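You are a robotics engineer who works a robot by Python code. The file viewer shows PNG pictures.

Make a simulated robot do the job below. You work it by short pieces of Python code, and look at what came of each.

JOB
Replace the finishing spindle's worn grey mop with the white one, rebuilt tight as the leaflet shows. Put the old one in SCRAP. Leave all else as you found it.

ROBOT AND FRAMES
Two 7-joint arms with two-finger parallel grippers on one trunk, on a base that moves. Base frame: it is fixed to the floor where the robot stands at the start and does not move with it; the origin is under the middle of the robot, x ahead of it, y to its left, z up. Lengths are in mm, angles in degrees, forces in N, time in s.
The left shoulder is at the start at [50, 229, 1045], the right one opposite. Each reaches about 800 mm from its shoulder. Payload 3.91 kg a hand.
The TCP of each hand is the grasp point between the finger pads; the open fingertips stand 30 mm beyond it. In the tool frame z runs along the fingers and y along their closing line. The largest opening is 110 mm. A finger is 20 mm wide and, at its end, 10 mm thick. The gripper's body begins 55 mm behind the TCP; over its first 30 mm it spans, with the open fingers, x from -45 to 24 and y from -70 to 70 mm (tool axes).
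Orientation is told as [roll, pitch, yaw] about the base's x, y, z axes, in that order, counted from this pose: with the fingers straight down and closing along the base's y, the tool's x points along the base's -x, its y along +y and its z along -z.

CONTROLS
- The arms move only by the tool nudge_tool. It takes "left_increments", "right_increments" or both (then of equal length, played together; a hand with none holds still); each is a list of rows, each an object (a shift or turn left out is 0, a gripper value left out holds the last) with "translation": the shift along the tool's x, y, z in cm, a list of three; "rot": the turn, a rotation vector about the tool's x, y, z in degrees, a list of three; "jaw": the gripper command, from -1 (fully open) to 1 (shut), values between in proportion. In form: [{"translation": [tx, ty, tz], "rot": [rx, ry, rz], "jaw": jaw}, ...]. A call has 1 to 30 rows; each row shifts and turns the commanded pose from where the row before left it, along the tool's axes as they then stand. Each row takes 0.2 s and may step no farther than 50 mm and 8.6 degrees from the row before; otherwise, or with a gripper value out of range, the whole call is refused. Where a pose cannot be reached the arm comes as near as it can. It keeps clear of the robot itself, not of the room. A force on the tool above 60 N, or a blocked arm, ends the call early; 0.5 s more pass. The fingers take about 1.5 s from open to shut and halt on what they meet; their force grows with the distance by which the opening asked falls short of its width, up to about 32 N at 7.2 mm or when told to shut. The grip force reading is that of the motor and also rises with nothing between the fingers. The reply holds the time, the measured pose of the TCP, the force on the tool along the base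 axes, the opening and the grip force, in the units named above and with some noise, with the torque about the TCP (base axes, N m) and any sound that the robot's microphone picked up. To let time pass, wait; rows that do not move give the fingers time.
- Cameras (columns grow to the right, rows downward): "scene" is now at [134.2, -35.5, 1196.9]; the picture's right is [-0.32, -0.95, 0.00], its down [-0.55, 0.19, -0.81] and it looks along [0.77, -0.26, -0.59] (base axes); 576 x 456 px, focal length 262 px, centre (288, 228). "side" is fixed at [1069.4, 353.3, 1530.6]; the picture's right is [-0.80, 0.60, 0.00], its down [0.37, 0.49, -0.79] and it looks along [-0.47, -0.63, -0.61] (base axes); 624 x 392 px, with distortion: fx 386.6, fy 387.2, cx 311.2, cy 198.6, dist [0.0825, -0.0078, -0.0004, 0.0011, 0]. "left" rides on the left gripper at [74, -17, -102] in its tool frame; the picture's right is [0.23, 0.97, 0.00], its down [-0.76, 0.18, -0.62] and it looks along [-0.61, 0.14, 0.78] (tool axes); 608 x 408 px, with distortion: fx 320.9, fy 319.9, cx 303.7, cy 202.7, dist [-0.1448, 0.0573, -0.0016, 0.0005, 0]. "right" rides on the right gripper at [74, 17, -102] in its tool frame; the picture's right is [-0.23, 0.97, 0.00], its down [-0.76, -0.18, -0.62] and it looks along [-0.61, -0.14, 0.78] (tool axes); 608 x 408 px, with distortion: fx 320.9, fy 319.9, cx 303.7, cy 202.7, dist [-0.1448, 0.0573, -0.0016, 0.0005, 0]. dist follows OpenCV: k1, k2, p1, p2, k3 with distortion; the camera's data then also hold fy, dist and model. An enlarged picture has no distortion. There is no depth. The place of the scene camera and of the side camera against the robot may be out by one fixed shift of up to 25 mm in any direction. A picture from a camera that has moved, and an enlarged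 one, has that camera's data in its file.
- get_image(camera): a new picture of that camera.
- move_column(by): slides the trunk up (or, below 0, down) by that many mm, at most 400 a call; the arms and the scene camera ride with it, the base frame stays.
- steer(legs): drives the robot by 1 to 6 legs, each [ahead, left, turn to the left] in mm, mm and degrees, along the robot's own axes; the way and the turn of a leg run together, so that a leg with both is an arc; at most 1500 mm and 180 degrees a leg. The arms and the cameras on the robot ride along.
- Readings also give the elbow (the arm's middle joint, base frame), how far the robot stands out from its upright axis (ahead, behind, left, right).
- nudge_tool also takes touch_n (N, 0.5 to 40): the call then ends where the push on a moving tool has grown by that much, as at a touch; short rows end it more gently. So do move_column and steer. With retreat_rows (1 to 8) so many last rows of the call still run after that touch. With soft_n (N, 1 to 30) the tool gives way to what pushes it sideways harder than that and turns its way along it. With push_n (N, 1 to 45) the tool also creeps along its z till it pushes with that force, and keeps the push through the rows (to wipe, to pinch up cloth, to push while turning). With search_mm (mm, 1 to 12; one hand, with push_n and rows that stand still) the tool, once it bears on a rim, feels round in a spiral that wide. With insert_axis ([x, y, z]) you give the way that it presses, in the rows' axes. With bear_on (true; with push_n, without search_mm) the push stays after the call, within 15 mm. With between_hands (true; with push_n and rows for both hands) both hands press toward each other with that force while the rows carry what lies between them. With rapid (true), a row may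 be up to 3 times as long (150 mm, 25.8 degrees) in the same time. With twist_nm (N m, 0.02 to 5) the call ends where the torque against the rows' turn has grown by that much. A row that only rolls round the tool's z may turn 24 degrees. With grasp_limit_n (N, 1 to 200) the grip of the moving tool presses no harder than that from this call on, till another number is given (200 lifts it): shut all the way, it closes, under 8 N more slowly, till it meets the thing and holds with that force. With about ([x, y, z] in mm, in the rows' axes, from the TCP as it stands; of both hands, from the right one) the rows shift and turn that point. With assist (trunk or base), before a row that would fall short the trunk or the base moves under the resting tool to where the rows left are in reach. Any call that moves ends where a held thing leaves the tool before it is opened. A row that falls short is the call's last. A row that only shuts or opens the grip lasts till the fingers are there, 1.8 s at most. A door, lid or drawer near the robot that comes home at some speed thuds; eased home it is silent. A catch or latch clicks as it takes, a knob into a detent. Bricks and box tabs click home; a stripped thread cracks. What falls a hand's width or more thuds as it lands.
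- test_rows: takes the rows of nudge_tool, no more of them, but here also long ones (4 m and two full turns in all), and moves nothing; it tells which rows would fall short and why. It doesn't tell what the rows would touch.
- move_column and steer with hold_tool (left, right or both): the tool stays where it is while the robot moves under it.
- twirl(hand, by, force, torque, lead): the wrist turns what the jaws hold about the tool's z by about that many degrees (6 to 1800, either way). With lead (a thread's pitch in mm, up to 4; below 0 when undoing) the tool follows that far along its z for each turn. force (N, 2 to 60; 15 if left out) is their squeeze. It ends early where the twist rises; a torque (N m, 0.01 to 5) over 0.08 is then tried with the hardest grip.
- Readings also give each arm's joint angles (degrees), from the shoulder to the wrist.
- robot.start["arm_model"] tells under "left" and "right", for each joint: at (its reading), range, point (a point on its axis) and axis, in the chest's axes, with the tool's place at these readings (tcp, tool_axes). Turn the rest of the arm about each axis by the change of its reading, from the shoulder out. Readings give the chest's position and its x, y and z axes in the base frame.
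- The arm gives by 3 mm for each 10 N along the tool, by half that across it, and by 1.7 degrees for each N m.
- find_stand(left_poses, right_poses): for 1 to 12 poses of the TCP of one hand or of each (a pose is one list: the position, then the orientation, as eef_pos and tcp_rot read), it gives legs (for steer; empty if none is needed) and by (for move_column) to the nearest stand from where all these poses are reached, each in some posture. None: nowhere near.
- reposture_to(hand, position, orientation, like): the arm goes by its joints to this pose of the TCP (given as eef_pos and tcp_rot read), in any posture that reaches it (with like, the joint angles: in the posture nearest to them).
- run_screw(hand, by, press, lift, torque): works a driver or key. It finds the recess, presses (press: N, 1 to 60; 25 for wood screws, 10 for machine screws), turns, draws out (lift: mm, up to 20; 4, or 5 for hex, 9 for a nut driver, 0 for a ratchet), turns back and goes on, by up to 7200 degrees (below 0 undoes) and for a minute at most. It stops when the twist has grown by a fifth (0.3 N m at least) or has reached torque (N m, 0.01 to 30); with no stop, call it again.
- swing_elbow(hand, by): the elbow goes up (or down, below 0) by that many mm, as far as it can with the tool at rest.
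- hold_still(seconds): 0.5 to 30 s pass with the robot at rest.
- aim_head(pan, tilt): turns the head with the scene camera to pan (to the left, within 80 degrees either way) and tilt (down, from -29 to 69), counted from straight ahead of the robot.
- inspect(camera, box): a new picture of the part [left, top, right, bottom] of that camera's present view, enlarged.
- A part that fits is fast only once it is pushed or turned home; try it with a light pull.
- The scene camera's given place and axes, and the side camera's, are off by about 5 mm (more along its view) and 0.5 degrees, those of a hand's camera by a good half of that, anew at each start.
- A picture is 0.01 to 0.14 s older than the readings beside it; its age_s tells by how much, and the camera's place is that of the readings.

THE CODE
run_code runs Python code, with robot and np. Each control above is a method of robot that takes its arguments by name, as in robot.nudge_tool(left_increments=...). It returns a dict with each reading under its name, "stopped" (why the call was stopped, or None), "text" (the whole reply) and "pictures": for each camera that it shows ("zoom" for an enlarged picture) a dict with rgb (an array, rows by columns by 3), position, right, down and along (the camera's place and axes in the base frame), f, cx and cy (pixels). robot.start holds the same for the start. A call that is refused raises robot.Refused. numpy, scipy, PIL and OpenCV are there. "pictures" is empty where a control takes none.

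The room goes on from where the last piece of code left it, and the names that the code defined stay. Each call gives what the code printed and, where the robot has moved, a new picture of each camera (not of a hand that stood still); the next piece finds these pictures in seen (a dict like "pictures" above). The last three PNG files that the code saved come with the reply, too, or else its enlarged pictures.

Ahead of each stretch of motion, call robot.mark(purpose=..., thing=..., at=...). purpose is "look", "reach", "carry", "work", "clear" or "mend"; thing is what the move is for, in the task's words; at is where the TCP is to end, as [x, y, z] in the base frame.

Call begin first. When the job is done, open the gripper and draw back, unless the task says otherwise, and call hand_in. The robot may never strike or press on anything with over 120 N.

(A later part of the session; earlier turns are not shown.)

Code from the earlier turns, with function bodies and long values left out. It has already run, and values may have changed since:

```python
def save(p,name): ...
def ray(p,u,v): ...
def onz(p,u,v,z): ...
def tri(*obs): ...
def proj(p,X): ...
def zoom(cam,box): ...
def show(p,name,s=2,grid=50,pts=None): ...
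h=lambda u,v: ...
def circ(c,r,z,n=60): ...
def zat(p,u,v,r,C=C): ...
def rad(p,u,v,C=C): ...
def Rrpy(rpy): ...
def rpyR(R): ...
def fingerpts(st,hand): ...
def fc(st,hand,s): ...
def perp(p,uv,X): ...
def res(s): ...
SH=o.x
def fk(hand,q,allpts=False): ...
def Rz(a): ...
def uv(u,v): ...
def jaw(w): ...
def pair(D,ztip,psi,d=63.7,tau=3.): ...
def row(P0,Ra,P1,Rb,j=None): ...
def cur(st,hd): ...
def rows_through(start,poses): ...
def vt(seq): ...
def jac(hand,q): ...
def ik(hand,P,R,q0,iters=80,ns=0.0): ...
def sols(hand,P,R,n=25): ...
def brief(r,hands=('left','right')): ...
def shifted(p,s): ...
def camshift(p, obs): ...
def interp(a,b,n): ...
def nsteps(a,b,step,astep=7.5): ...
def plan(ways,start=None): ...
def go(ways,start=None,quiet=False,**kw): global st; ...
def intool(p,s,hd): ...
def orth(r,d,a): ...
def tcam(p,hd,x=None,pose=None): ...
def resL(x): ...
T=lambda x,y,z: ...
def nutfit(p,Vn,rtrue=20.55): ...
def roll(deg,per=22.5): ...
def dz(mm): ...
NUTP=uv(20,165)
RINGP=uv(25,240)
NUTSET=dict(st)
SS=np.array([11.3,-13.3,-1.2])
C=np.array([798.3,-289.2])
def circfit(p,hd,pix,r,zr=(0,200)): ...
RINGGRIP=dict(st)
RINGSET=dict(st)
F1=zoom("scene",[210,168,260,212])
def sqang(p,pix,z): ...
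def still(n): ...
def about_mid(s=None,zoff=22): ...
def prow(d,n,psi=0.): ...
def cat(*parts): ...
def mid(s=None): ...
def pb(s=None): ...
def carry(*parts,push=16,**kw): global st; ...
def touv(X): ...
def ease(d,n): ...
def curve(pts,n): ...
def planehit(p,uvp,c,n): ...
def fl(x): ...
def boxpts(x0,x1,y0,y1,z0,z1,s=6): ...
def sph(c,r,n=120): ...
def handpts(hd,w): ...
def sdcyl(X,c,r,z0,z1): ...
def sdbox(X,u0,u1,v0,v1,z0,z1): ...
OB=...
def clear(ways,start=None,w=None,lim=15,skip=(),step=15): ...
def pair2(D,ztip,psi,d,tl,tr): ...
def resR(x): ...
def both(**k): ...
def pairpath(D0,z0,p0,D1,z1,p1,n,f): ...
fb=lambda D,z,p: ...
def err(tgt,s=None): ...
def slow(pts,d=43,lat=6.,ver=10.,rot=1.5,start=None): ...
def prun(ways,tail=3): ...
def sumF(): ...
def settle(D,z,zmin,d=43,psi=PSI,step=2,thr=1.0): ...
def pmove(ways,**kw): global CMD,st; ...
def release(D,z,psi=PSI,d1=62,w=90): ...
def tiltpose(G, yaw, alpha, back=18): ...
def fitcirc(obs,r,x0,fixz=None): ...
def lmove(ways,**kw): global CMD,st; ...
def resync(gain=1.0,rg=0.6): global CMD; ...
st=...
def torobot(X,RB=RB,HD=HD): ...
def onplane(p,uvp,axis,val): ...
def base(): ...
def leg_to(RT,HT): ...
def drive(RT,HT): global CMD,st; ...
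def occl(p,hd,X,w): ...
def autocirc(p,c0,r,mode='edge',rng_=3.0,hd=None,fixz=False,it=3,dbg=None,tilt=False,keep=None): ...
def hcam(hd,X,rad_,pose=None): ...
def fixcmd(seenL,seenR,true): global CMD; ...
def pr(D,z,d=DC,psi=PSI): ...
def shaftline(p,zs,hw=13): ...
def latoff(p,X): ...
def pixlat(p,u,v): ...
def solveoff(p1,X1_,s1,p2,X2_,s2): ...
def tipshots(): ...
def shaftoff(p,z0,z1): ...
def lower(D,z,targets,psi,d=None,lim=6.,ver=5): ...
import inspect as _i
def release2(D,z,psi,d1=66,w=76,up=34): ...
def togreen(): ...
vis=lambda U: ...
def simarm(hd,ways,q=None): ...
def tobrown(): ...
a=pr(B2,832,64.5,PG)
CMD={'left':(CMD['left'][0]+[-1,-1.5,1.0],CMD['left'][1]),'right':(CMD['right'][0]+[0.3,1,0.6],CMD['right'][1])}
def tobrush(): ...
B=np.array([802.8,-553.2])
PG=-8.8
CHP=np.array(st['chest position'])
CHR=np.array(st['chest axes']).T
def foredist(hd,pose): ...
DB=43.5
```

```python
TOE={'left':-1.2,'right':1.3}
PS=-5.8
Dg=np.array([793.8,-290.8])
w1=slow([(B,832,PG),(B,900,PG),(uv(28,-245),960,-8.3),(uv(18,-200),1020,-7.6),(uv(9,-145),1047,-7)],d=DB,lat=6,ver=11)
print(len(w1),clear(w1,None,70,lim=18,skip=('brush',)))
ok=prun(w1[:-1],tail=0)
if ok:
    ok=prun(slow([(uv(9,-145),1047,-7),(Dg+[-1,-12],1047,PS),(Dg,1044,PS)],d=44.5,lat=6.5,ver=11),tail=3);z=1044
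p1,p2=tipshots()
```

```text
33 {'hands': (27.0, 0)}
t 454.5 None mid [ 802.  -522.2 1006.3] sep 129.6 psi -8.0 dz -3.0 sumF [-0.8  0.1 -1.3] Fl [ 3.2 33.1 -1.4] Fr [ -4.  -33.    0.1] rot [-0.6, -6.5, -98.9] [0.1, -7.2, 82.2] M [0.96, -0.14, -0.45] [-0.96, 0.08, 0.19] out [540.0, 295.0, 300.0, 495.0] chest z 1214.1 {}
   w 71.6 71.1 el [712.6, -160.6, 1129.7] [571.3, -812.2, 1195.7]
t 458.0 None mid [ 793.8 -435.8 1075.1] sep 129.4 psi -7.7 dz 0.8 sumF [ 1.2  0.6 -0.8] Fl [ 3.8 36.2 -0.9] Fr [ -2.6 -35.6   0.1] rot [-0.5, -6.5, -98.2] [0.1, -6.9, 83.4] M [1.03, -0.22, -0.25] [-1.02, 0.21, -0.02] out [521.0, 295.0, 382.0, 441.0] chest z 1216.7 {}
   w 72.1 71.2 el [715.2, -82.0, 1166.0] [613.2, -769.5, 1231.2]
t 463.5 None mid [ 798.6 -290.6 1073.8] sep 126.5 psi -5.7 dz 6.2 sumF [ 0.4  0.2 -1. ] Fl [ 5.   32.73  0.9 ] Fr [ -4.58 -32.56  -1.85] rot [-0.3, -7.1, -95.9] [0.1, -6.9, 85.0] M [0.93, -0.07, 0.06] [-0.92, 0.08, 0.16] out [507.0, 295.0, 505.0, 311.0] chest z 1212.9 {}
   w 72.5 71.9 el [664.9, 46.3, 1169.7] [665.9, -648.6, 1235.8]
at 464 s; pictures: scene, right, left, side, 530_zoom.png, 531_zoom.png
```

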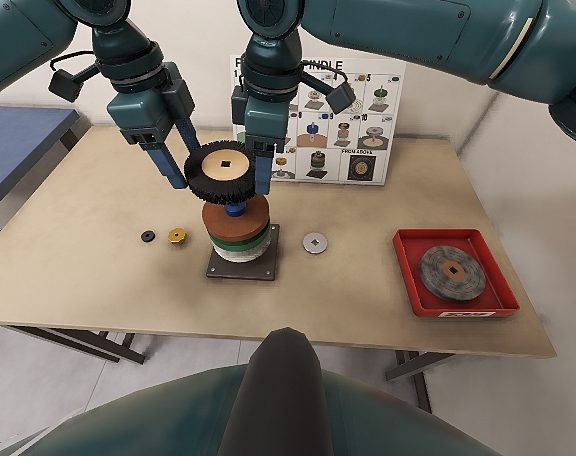

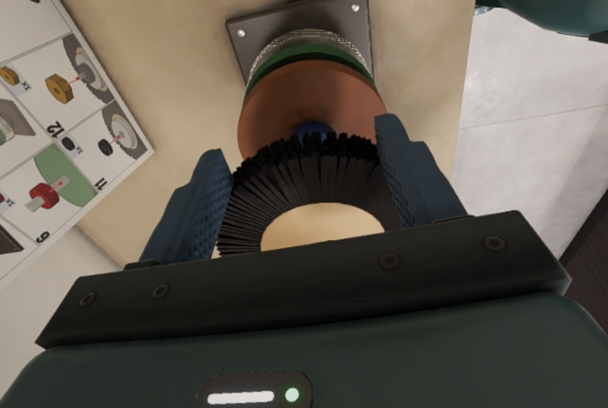

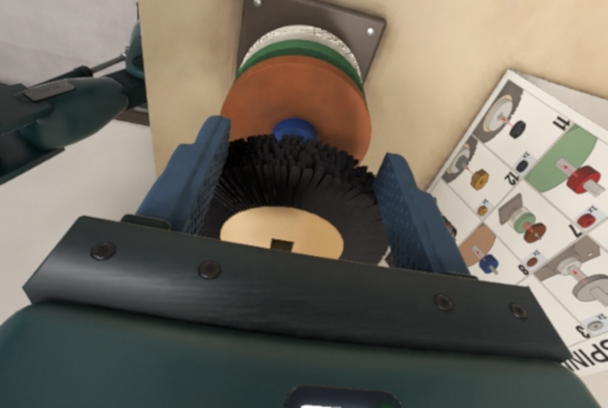

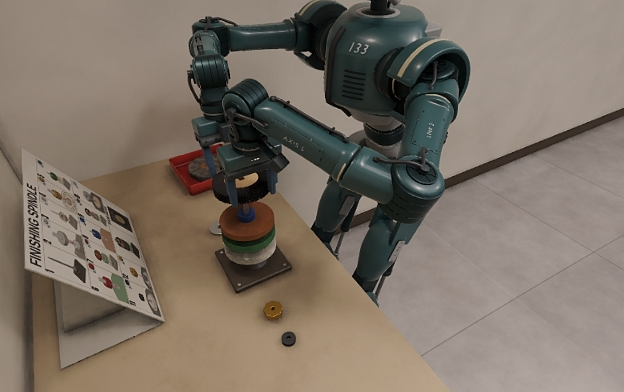

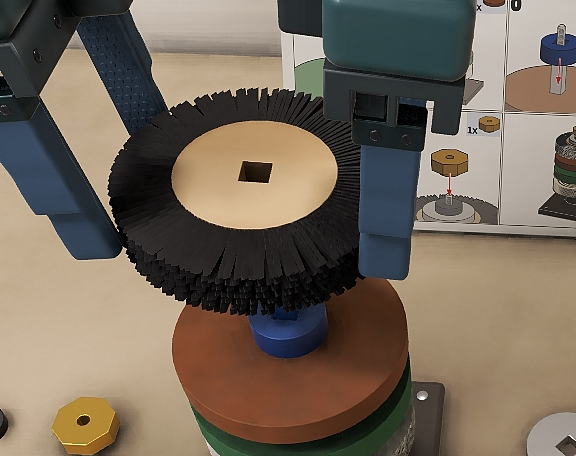

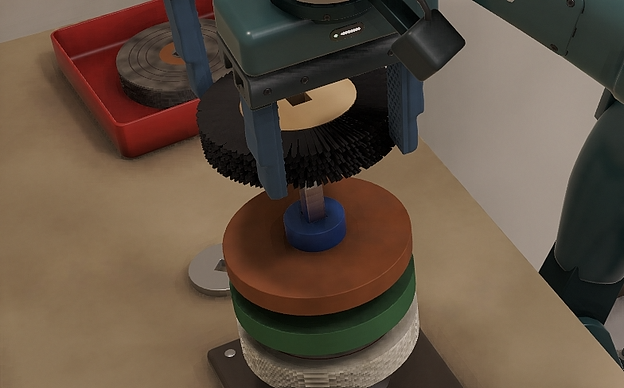

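```python
rt=autocirc(p1,[792,-290.5,1061],35.25,'edge',5,None,tilt=True,dbg='a.png');print(rt[0].tolist(),rt[1:])
q2=shifted(zoom("side",[218,160,265,200]),SS)
r2=autocirc(q2,[799,-290,1059],35.25,'edge',4,None,fixz=True,dbg='b.png',keep=lambda U:(U@np.array([0.39,0.92,0])>-0.2));print(r2)
ref1=autocirc(p1,[793,-289.5,950.5],62.5,'edge',3,None,fixz=True,keep=lambda U:U[:,0]<0.3);print(ref1,latoff(p1,ref1[0])[1])
s2=shaftoff(p2,972,985);print(s2)
```

```text
[783.637, -294.028, 1068.257, 0.005, 0.066] (117, 120)
(array([ 796.7, -291.8, 1059. ]), 44, 64)
(array([ 792.9, -289.2,  950.5]), 43, 66) -1.3303401336934204
(array([ 0.02021567, -0.00623598]), 17)
at 464 s; pictures: a.png, b.png
```

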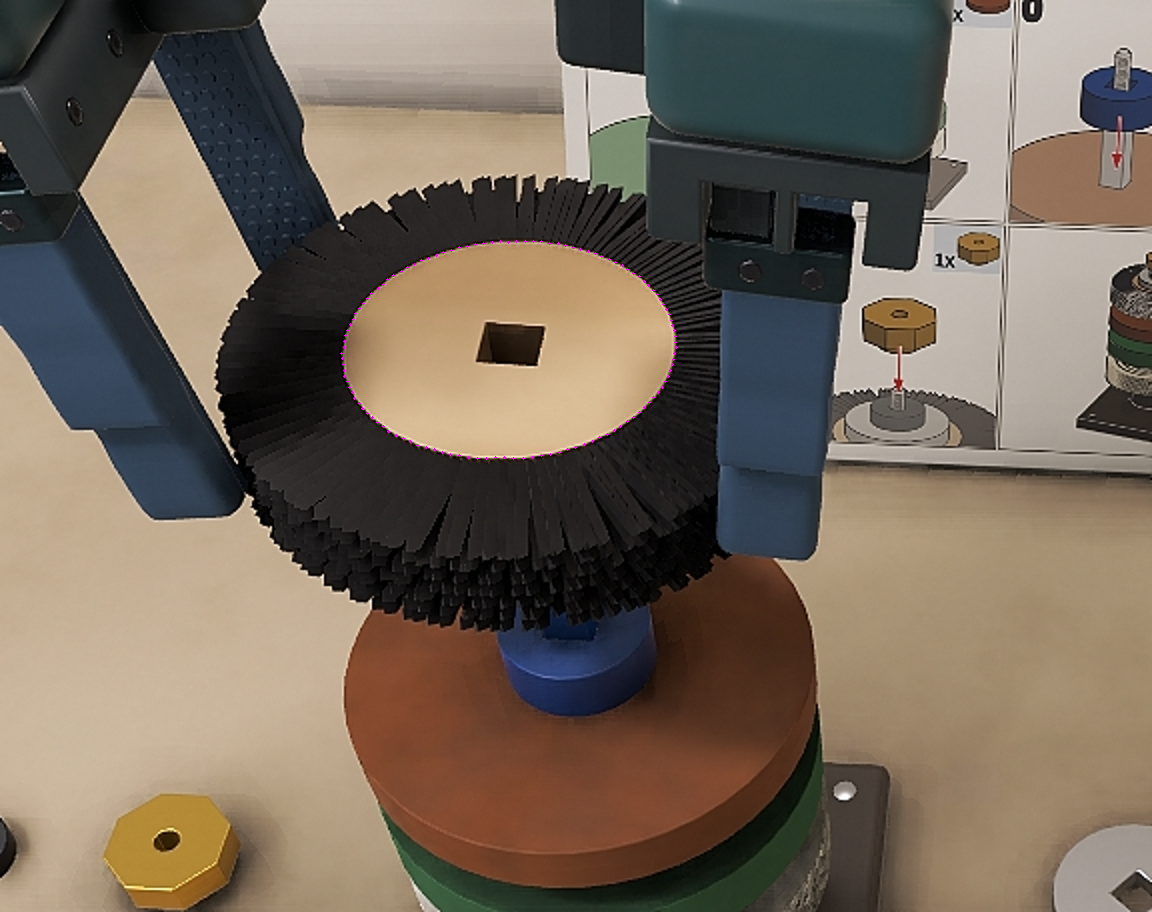

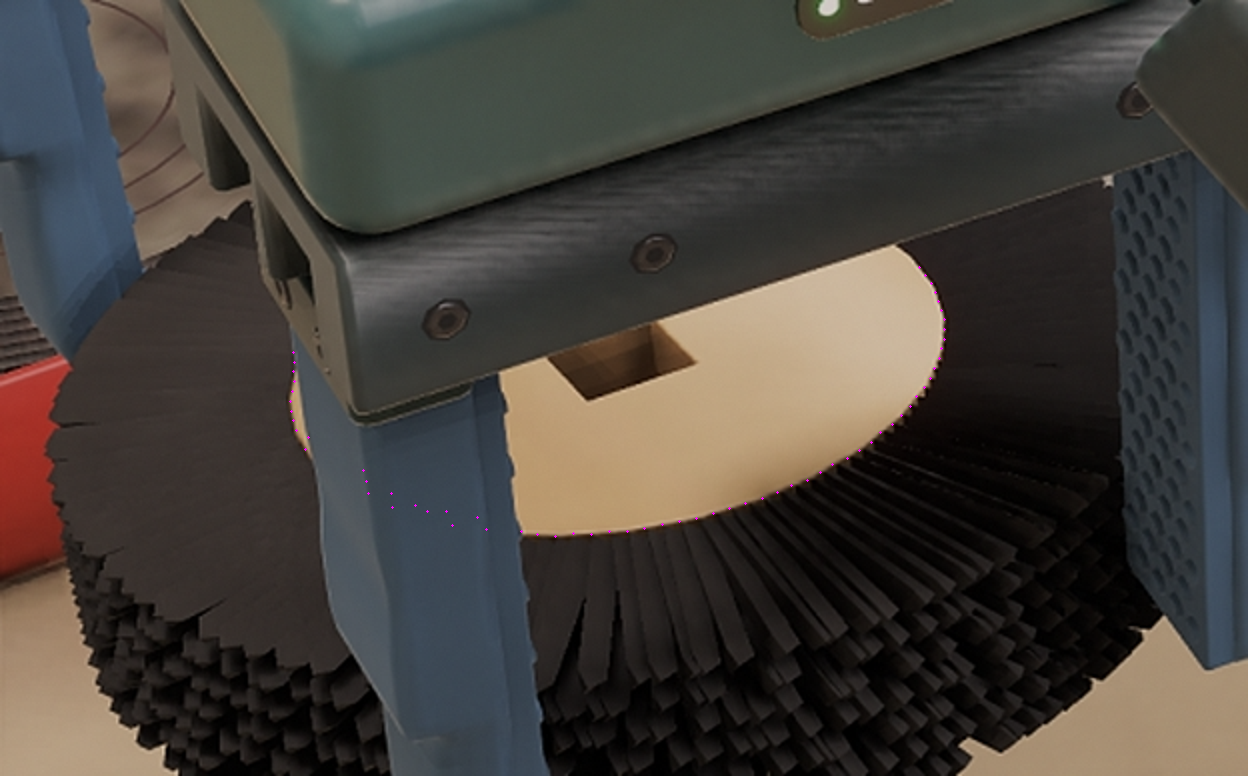

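```python
off=solveoff(p1,rt[0],-1.2,q2,r2[0],0.2);print(off,sqang(p1,[(486,322),(546,325),(539,367),(476,363)],1064))
DZ={'left':-1.8,'right':1.8}
Dg=Dg-off-np.array([0,1.3])
pmove([{**pr(Dg,1035,44.5,PS),'n':3},{**pr(Dg,1035,44.5,PS),'n':2}]);z=1035
p1,p2=tipshots()
rt=autocirc(p1,[790,-290.5,1054],35.25,'edge',5,None,tilt=True,dbg='a.png');print(rt[0].tolist(),rt[1:])
q2=shifted(zoom("side",[218,163,265,203]),SS)
r2=autocirc(q2,[798,-289.5,1050],35.25,'edge',4,None,fixz=True,dbg='b.png',keep=lambda U:(U@np.array([0.39,0.92,0])>-0.2));print(r2)
print(solveoff(p1,rt[0],-1.2,q2,r2[0],0.2))
```

```text
[-1.43 -2.7 ] (array([ 788.7, -293. , 1064. ]), -5.1, np.float64(13.7))
t 464.7 None mid [ 798.2 -288.7 1063.9] sep 125.6 psi -6.3 dz -1.3 sumF [-0.2  0.2 -0.6] Fl [ 2.62 32.8  -0.32] Fr [ -2.83 -32.56  -0.24] rot [-0.3, -7.0, -96.2] [0.3, -7.0, 84.8] M [0.89, -0.21, -0.04] [-0.93, 0.16, 0.02] out [508.0, 295.0, 506.0, 310.0] chest z 1212.9 {}
   w 72.6 72.5 el [662.3, 46.2, 1166.7] [667.7, -647.5, 1234.3]
[784.45, -291.698, 1058.645, 0.002, 0.012] (117, 120)
(array([ 799.1, -286.3, 1050. ]), 56, 65)
[-0.43 -0.32]
at 465 s; pictures: scene, right, left, side, a.png, b.png
```

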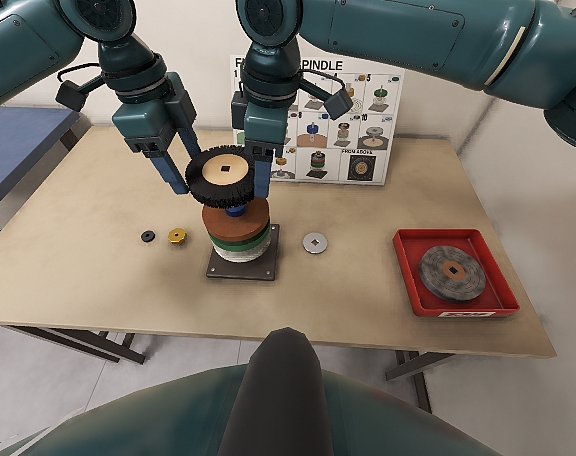

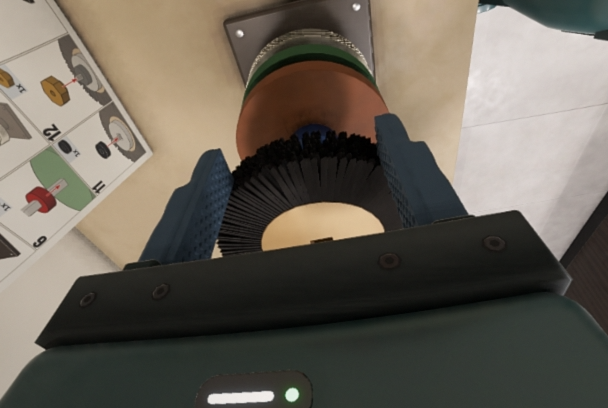

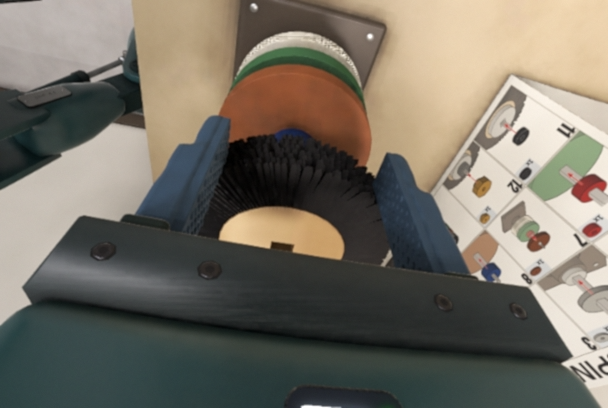

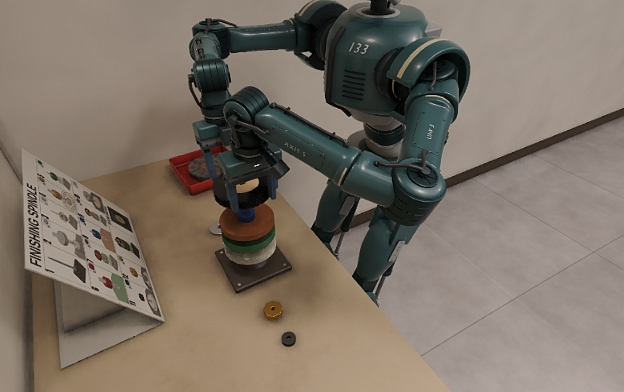

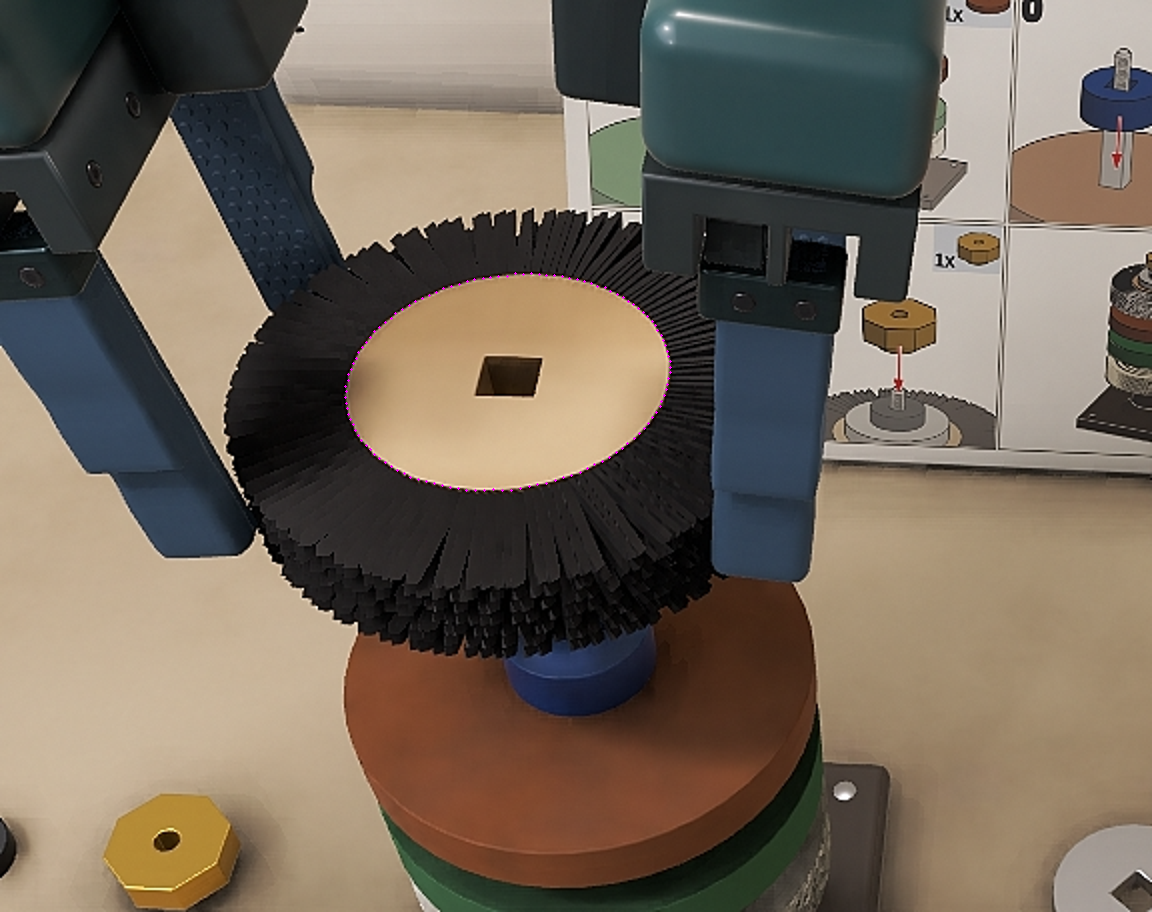

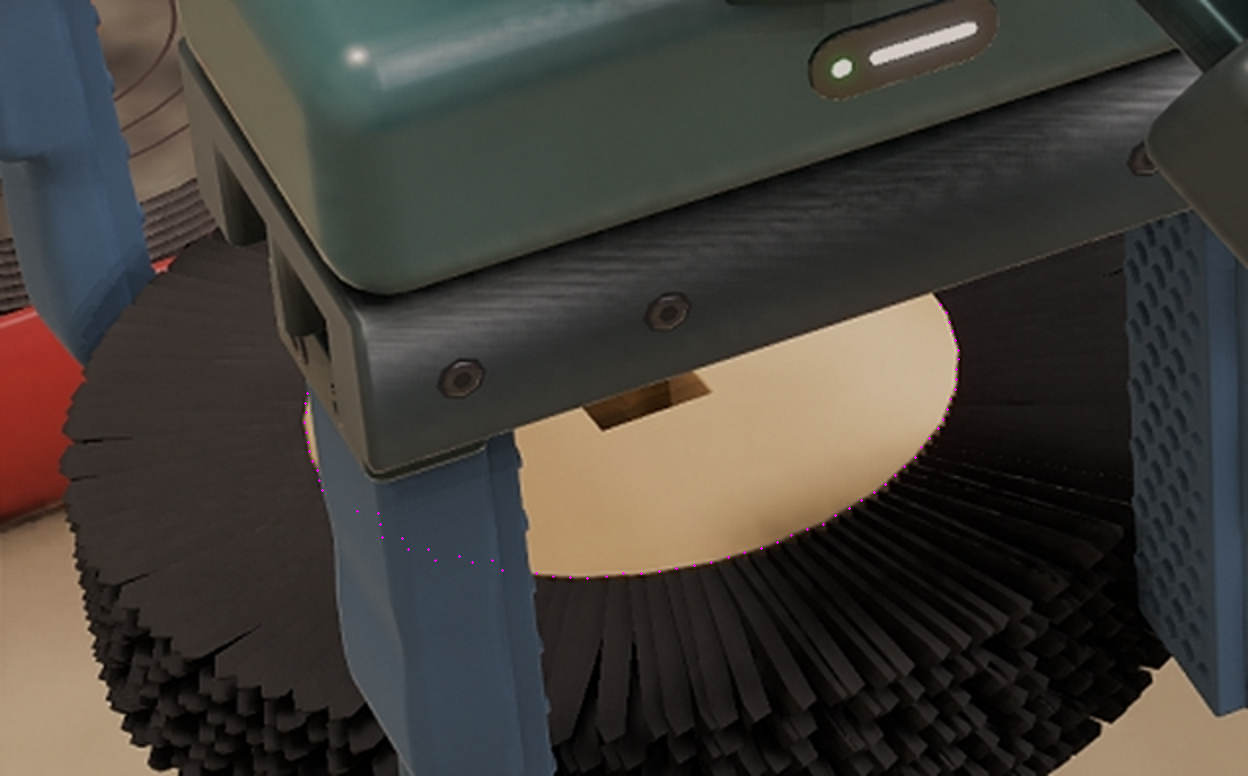

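```python
Dg=Dg+np.array([0.3,0.0])
Dg,z=lower(Dg,z,[1020,1004,995,980],PS,d=44.5,ver=5)
if z==980 and sumF()[2]<5: z=settle(Dg,z,966,d=44.5,psi=PS,step=3,thr=3)
print(z)
p1=shifted(zoom("scene",[190,155,285,250]),SH)
t=np.linspace(0,2*np.pi,60)
pts=list(proj(p1,np.c_[C[0]-5.3+35.25*np.cos(t),C[1]+35.25*np.sin(t),992+0*t]))+list(proj(p1,np.array([[C[0]-5,C[1],1019.5],[C[0]-5,C[1],997.8]])))
show(p1,'a.png',grid=0,pts=np.array(pts))
p2=shifted(zoom("side",[205,165,295,275]),SS);show(p2,'b.png',grid=0)
```

```text
t 465.8 None mid [ 798.7 -288.8 1050. ] sep 127.4 psi -5.5 dz 1.6 sumF [-0.1  0.4 -1.2] Fl [ 4.14 31.96 -0.41] Fr [ -4.22 -31.55  -0.75] rot [-0.4, -7.0, -96.0] [0.1, -7.0, 85.0] M [0.91, -0.19, 0.02] [-0.94, 0.16, 0.08] out [508.0, 295.0, 507.0, 309.0] chest z 1214.0 {}
   w 72.6 72.5 el [660.7, 48.7, 1160.3] [665.5, -648.9, 1222.3]
t 467.1 None mid [ 799.2 -289.8 1033.2] sep 126.3 psi -5.8 dz -0.9 sumF [ 0.7  0.5 -1.3] Fl [ 3.58 31.66 -0.81] Fr [ -2.86 -31.16  -0.52] rot [-0.3, -7.1, -96.0] [0.1, -7.0, 84.8] M [0.89, -0.23, -0.09] [-0.87, 0.21, -0.01] out [508.0, 295.0, 508.0, 310.0] chest z 1214.0 {}
   w 72.7 72.1 el [661.9, 50.3, 1157.4] [668.8, -650.2, 1215.6]
t 468.0 None mid [ 799.2 -289.4 1023.9] sep 126.2 psi -6.0 dz -1.4 sumF [ 1.5 -1.2 -0.1] Fl [ 3.87 31.53 -0.96] Fr [ -2.4  -32.75   0.81] rot [-0.3, -7.0, -96.0] [0.1, -7.0, 84.8] M [0.89, -0.2, -0.09] [-0.94, 0.12, 0.02] out [507.0, 295.0, 508.0, 309.0] chest z 1214.0 {}
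   w 72.7 72.1 el [657.4, 50.9, 1148.5] [666.6, -649.2, 1210.5]
t 469.1 None mid [ 799.2 -288.7 1008.9] sep 126.9 psi -5.2 dz -1.2 sumF [-0.1 -1.8 -1.1] Fl [ 4.17 30.24 -0.75] Fr [ -4.26 -32.    -0.32] rot [-0.4, -7.0, -95.9] [0.2, -7.0, 84.9] M [0.87, -0.14, 0.05] [-0.91, 0.16, 0.09] out [508.0, 295.0, 508.0, 309.0] chest z 1214.0 {}
   w 72.7 72.1 el [659.8, 51.0, 1144.5] [665.2, -648.1, 1203.6]
t 470.0 None mid [ 799.4 -289.9 1006.9] sep 126.0 psi -5.5 dz -0.6 sumF [ 0.2 -1.8  3.9] Fl [ 4.69 31.31  1.34] Fr [ -4.47 -33.07   2.57] rot [-0.3, -7.1, -95.9] [0.1, -7.0, 85.0] M [0.9, -0.13, 0.09] [-0.85, 0.14, 0.13] out [508.0, 295.0, 508.0, 309.0] chest z 1214.1 {}
   w 72.7 72.1 el [654.9, 52.5, 1141.2] [664.1, -647.0, 1203.3]
977
at 470 s; pictures: scene, right, left, side, a.png, b.png
```

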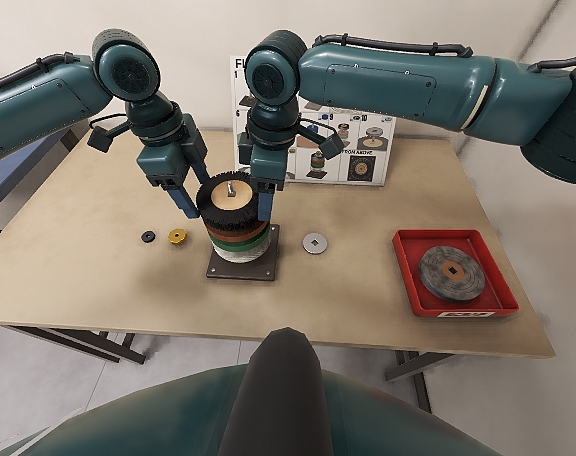

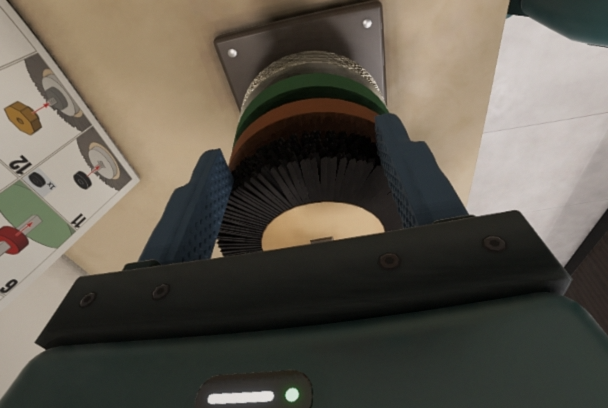

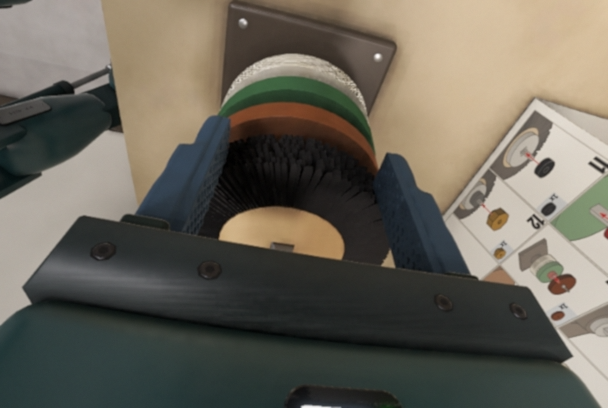

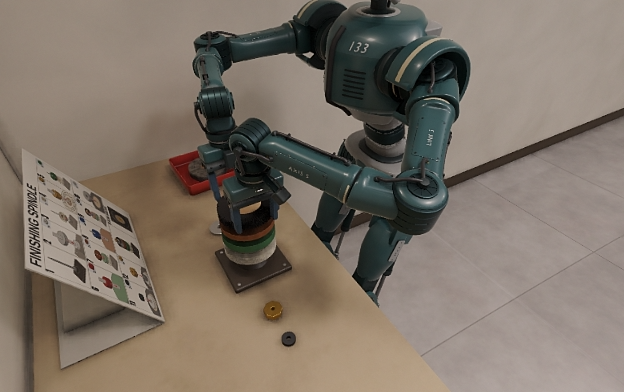

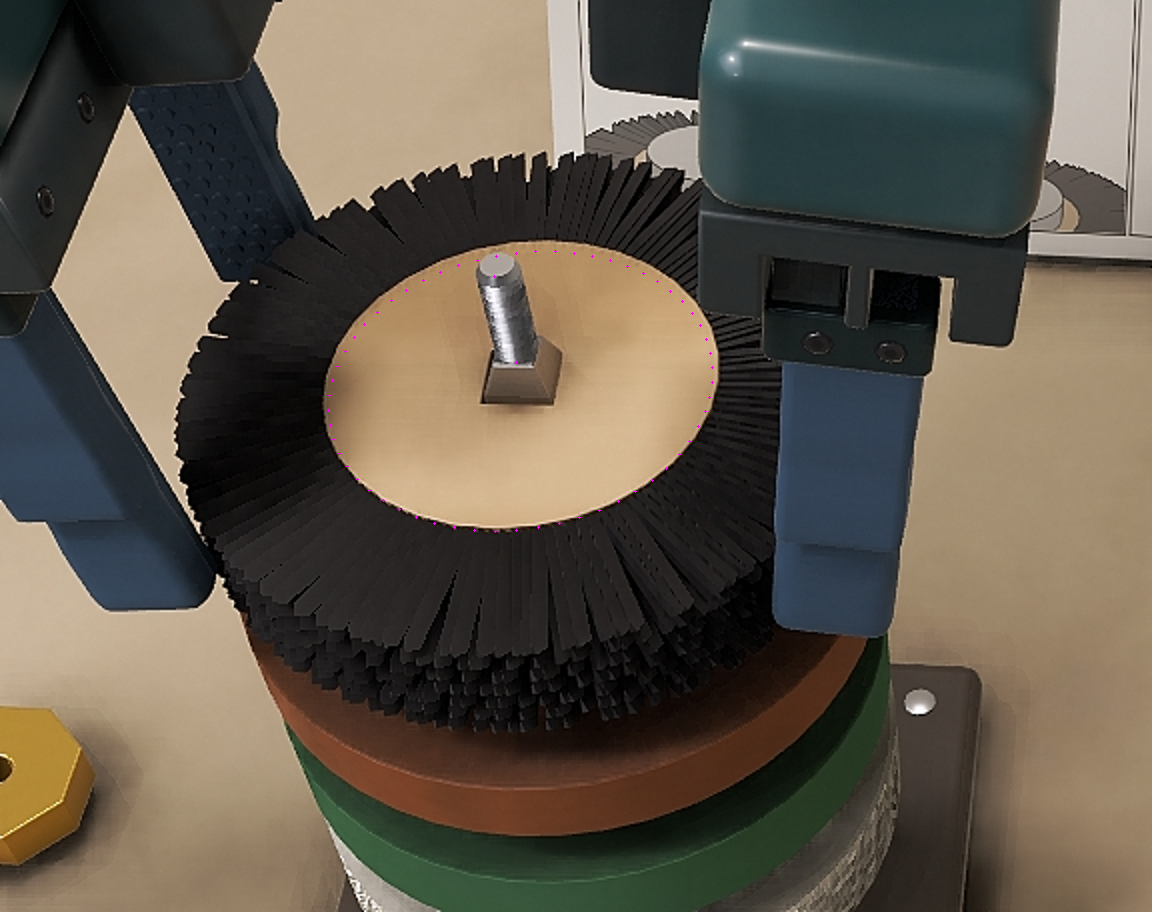

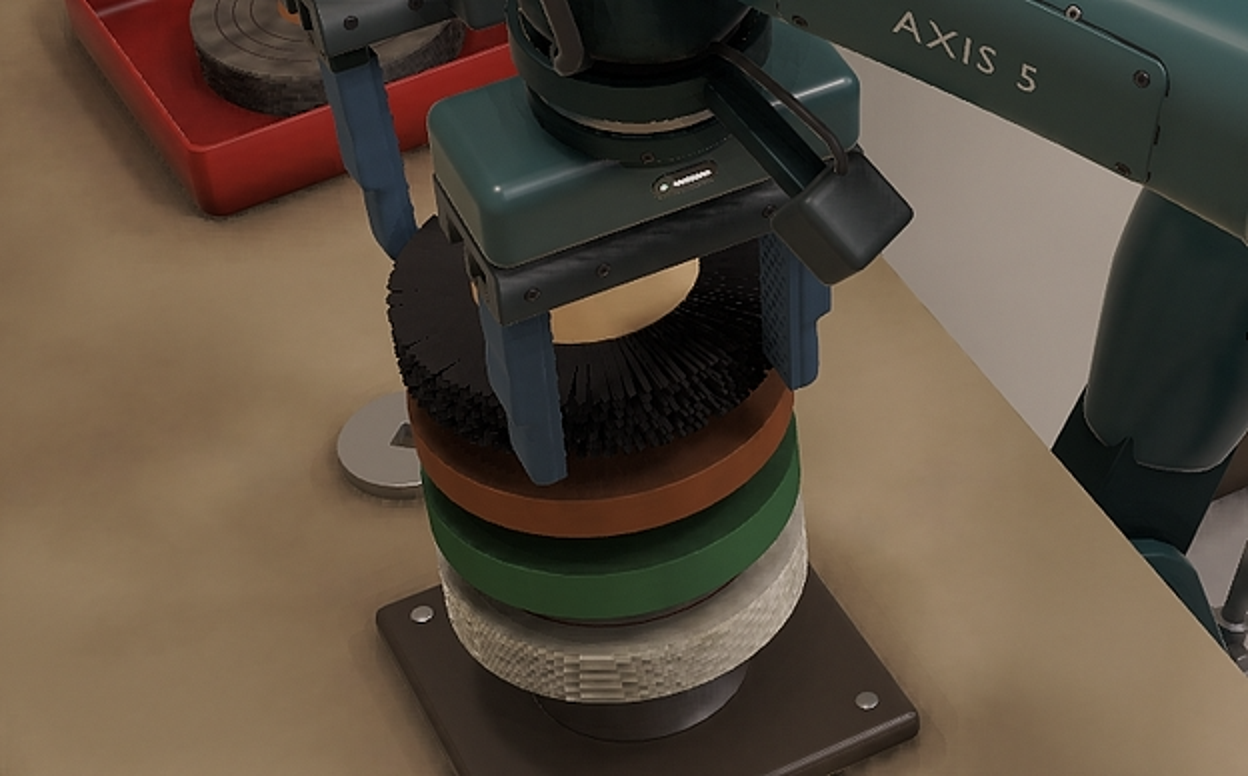

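```python
qf=shifted(zoom("scene",[297,228,333,258]),SH);show(qf,'a.png',grid=0)
print('flange',autocirc(qf,[800,-454,808.3],29,'edge',4,None,fixz=True,keep=lambda U:U[:,0]>-0.2))
qr=shifted(zoom("scene",[135,218,195,252]),SH);show(qr,'b.png',grid=0)
print('ring',autocirc(qr,[842,-54,808.8],14.5,'edge',4,None,fixz=True,keep=lambda U:U[:,0]>-0.2),RINGP,NUTP)
for nm in('D1','D2','E1','E2','F1','F2','G1','H1','I1'):
    v_=globals()[nm];print(nm,type(v_),(v_['rgb'].shape,np.round(v_['position'])) if isinstance(v_,dict) and 'rgb' in v_ else '')
print({k:RINGGRIP[k] for k in RINGGRIP if k.startswith('left')},{k:RINGSET[k] for k in RINGSET if k.startswith('left')},{k:NUTSET[k] for k in NUTSET if k.startswith('left')})
show(F1,'c.png',grid=0)
```

```text
flange (array([ 802.5, -454.4,  808.3]), 67, 67)
ring (array([842.7, -50.6, 808.8]), 54, 67) [849.57361947 -52.80375254] [ 836.50291297 -126.82507806]
D1 <class 'dict'> ((456, 576, 3), array([ 454., -358., 1338.]))
D2 <class 'dict'> ((388, 624, 3), array([1069.,  353., 1531.]))
E1 <class 'dict'> ((410, 608, 3), array([ 727., -266., 1142.]))
E2 <class 'dict'> ((410, 608, 3), array([ 725., -268., 1135.]))
F1 <class 'dict'> ((456, 576, 3), array([ 454., -358., 1338.]))
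F2 <class 'dict'> ((388, 624, 3), array([1069.,  353., 1531.]))
G1 <class 'dict'> ((456, 576, 3), array([ 454., -358., 1336.]))
H1 <class 'dict'> ((456, 576, 3), array([ 454., -358., 1336.]))
I1 <class 'dict'> ((456, 576, 3), array([ 454., -358., 1336.]))
{'left_eef_pos': [798.5, -289.8, 1032.3], 'left_tcp_rot': [0.0, -0.3, -29.9], 'left_wrist_force': [0.4, -0.4, -0.5], 'left_mean force': [0.38, 0.02, 0.11], 'left_moment': [0.0, 0.01, -0.02], 'left_gripper_width': 27.2, 'left_grip_force': 15.9, 'left_joint angles': [81.7, 32.4, -78.2, 100.8, 84.2, -98.3, 43.6], 'left_elbow': [695.6, -11.7, 1181.0], "left joints allow a turn about the tool's z of": [210.0, -130.0]} {'left_eef_pos': [847.3, -53.5, 833.1], 'left_tcp_rot': [0.1, 0.4, -29.9], 'left_wrist_force': [-0.4, 0.5, 0.6], 'left_moment': [-0.04, -0.02, 0.02], 'left_gripper_width': 27.2, 'left_grip_force': 15.5, 'left_joint angles': [61.1, 54.9, -83.4, 82.4, 75.4, -71.3, 5.5], 'left_elbow': [606.5, 93.6, 1124.4], "left joints allow a turn about the tool's z of": [170.0, -170.0]} {'left_eef_pos': [837.8, -127.5, 836.6], 'left_tcp_rot': [0.2, 0.0, -6.3], 'left_wrist_force': [-0.1, 0.8, 0.4], 'left_moment': [-0.01, 0.0, 0.0], 'left_gripper_width': 38.2, 'left_grip_force': 31.6, 'left_joint angles': [62.1, 48.4, -84.7, 87.0, 71.9, -73.6, 40.4], 'left_elbow': [627.4, 68.3, 1113.8], "left joints allow a turn about the tool's z of": [210.0, -130.0]}
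at 470 s; pictures: a.png, b.png, c.png
```

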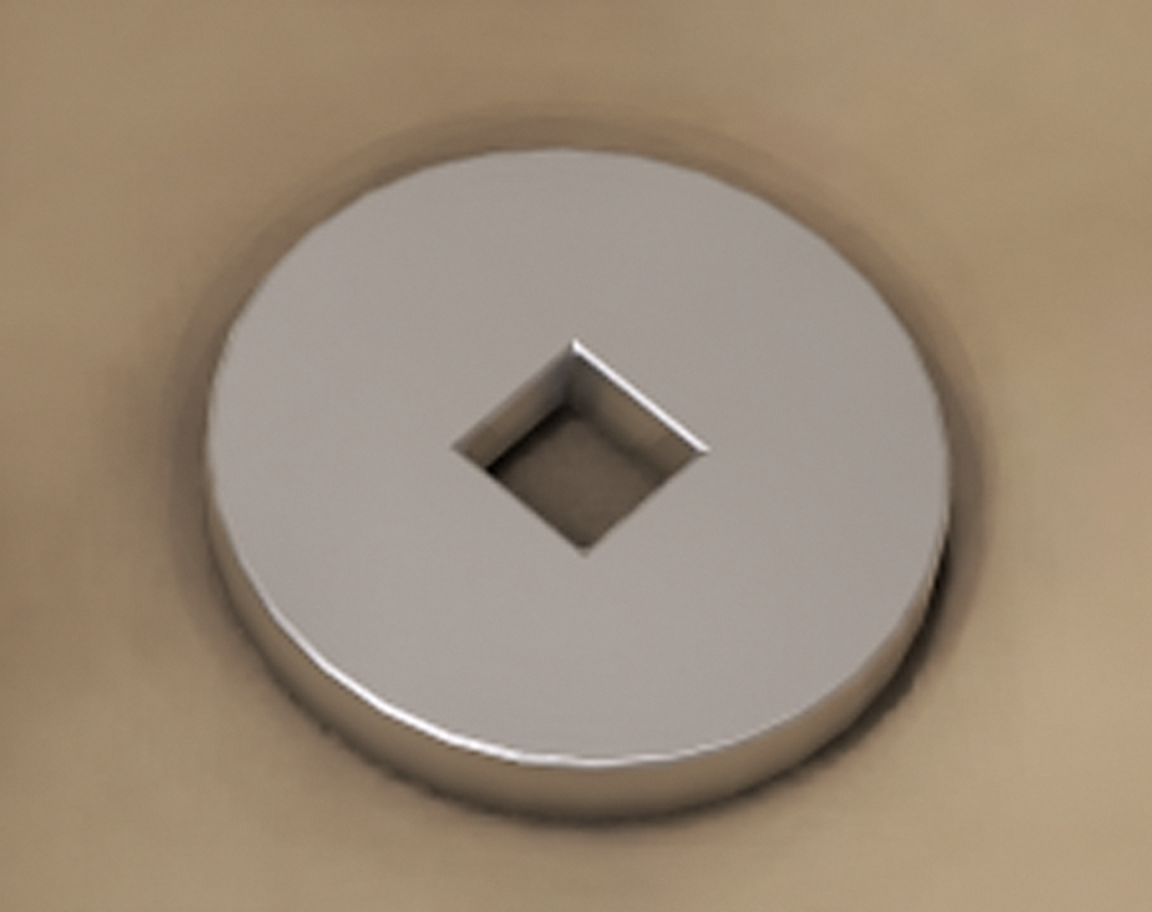

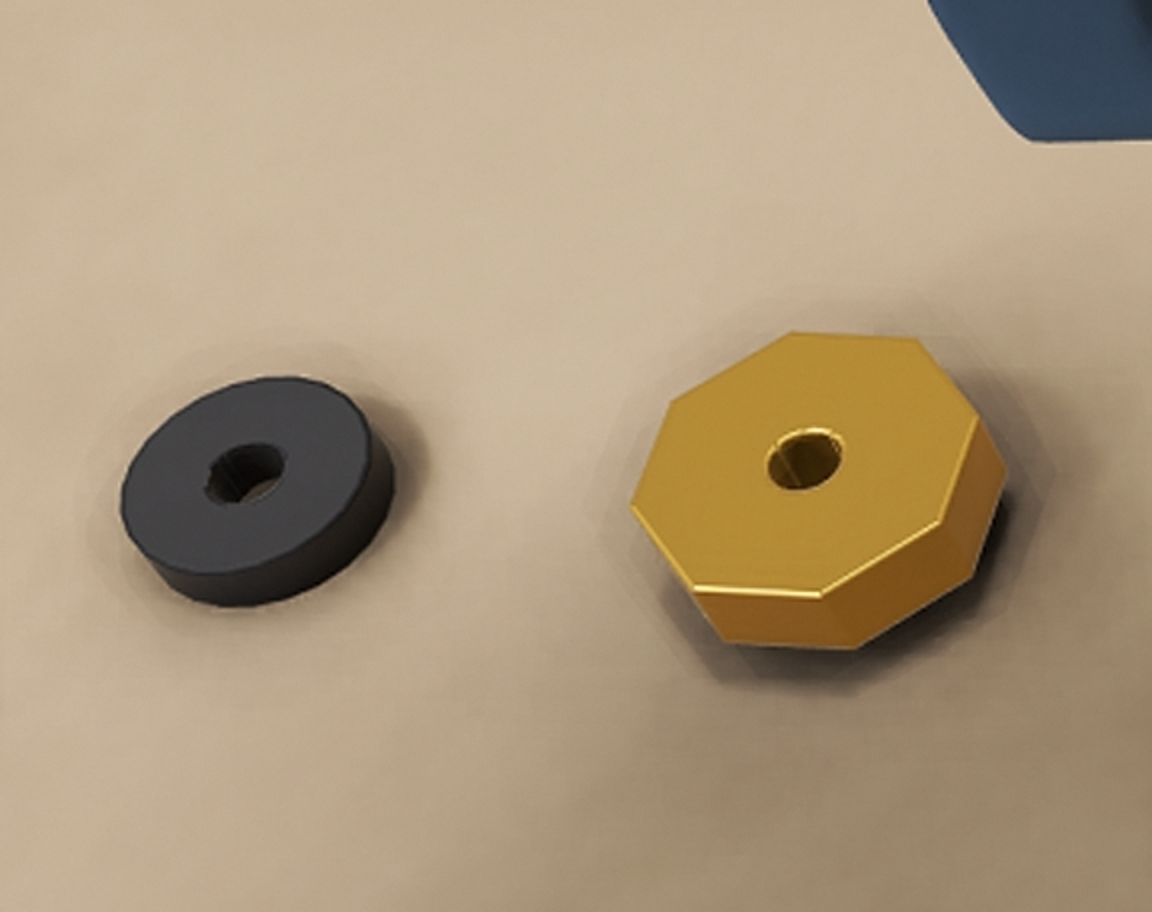

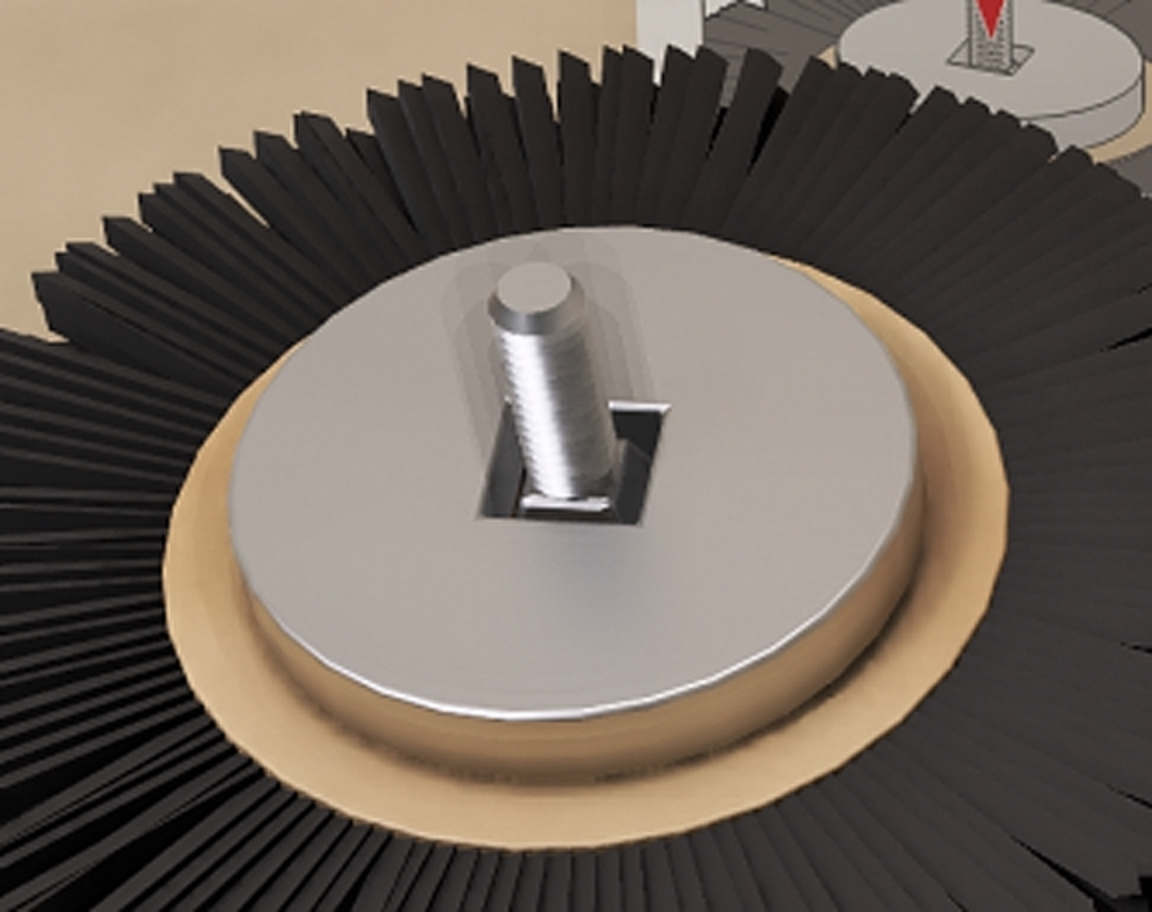

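```python
print(sqang(qf,[(574,339),(711,451),(585,556),(451,446)],808.3))
OB['stack']=lambda X:sdcyl(X,C,63,860,992);OB['spacer']=lambda X:X[:,0]*0+99;OB['brush']=lambda X:X[:,0]*0+99
FLP=np.array([807.0,-453.7]);RINGP=np.array([847.8,-52.0]);NUTP=np.array([838.,-127.])
def V(xy,z,yaw,roll_=0,pitch=0): return (np.array([xy[0],xy[1],z],float),Rrpy(roll_,pitch,yaw))
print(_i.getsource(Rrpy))
def toparts():
    return [{'left':V(uv(2,105),1046,-88,0,-8),'right':V(uv(5,-105),1046,85,0,-8),'n':2,'w':{'left':48,'right':78}},
            {'left':V(uv(12,175),1000,-62,0,-3),'right':V(uv(18,-150),1000,85,0,-3),'n':4},
            {'left':V(RINGP,905,-34),'right':V(FLP,905,85),'n':4},
            {'left':V(RINGP,866,-30),'right':V(FLP,866,85),'n':2},{'left':V(RINGP,866,-30),'right':V(FLP,866,85),'n':1}]
s0=pr(C,1010,67,PS)
print(clear(toparts()+[{'left':V(RINGP,833,-30),'right':V(FLP,832,85)}],s0,78,lim=25))
a=plan(toparts(),s0);print(len(a['left_increments']),max(np.linalg.norm(r_.get('rot',[0])) for k_ in a for r_ in a[k_]),max(np.linalg.norm(r_.get('translation',[0])) for k_ in a for r_ in a[k_]))
print(robot.test_rows(**plan(toparts()))['text'])
```

```text
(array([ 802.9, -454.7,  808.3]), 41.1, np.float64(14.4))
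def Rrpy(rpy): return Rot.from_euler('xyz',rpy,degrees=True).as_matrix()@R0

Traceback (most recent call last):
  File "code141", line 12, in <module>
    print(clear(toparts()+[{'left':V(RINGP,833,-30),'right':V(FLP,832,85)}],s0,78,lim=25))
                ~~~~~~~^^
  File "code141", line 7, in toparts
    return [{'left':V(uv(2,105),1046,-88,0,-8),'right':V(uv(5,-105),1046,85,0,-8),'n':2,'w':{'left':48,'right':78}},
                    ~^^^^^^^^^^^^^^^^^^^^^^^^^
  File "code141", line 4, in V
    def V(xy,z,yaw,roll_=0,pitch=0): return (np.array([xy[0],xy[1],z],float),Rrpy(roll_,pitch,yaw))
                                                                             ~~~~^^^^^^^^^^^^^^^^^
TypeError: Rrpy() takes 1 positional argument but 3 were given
at 470 s; pictures: none, as the robot has not moved
```

```python
def V(xy,z,yaw,roll_=0,pitch=0): return (np.array([xy[0],xy[1],z],float),Rrpy([roll_,pitch,yaw]))
def toparts():
    return [{'left':V(uv(2,105),1046,-84,0,-8),'right':V(uv(5,-105),1046,85,0,-8),'n':2,'w':{'left':48,'right':78}},
            {'left':V(uv(12,175),1000,-60,0,-3),'right':V(uv(18,-150),1000,85,0,-3),'n':3},
            {'left':V(RINGP,905,-34),'right':V(FLP,905,85),'n':4},
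            {'left':V(RINGP,866,-30),'right':V(FLP,866,85),'n':2},{'left':V(RINGP,866,-30),'right':V(FLP,866,85),'n':1}]
print(clear(toparts()+[{'left':V(RINGP,833,-30),'right':V(FLP,832,85)}],s0,78,lim=25))
a=plan(toparts(),s0);print(len(a['left_increments']),max(np.linalg.norm(r_.get('rot',[0])) for k_ in a for r_ in a[k_]),max(np.linalg.norm(r_.get('translation',[0])) for k_ in a for r_ in a[k_]))
print(robot.test_rows(**plan(toparts()))['text'])
CHP=np.array(st['chest position']);CHR=np.array(st['chest axes']).T
for o in simarm('right',toparts()[:4]+[{'right':V(FLP,832,85)},{'right':V(uv(15,-120),1050,65)},{'right':V(C,1060,38)}]): print(o)
```

```text
{('left', 'finger', 'stack'): (22.9, 0), ('left', 'finger', 'nut'): (19.6, 5), ('left', 'finger', 'table'): (2.2, 5), ('left', 'finger', 'ring'): (9.1, 5), ('right', 'finger', 'table'): (1.2, 5), ('right', 'finger', 'flange'): (10.1, 5)}
12 8.169274003088068 2.9086461112061737
every row is in reach
(array([ -99., -413.]), np.float64(1218.0), array([ 90.,  16., -87.,  90.,  93., -85., -18.]), np.float64(0.0))
(array([-105., -434.]), np.float64(1202.0), array([ 88.,  20., -91.,  90.,  89., -85., -22.]), np.float64(0.0))
(array([-107., -424.]), np.float64(1159.0), array([ 80.,  18., -98.,  84.,  82., -78., -24.]), np.float64(0.0))
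(array([-110., -417.]), np.float64(1140.0), array([  76.,   17., -100.,   81.,   79.,  -75.,  -25.]), np.float64(0.0))
(array([-113., -410.]), np.float64(1122.0), array([  73.,   15., -101.,   77.,   77.,  -71.,  -27.]), np.float64(0.0))
(array([ -97., -399.]), np.float64(1227.0), array([ 92.,  14., -88.,  86.,  92., -92.,   1.]), np.float64(0.0))
(array([ -98., -284.]), np.float64(1235.0), array([ 94.,  -8., -88.,  67.,  93., -93.,  31.]), np.float64(0.0))
at 470 s; pictures: scene, side
```

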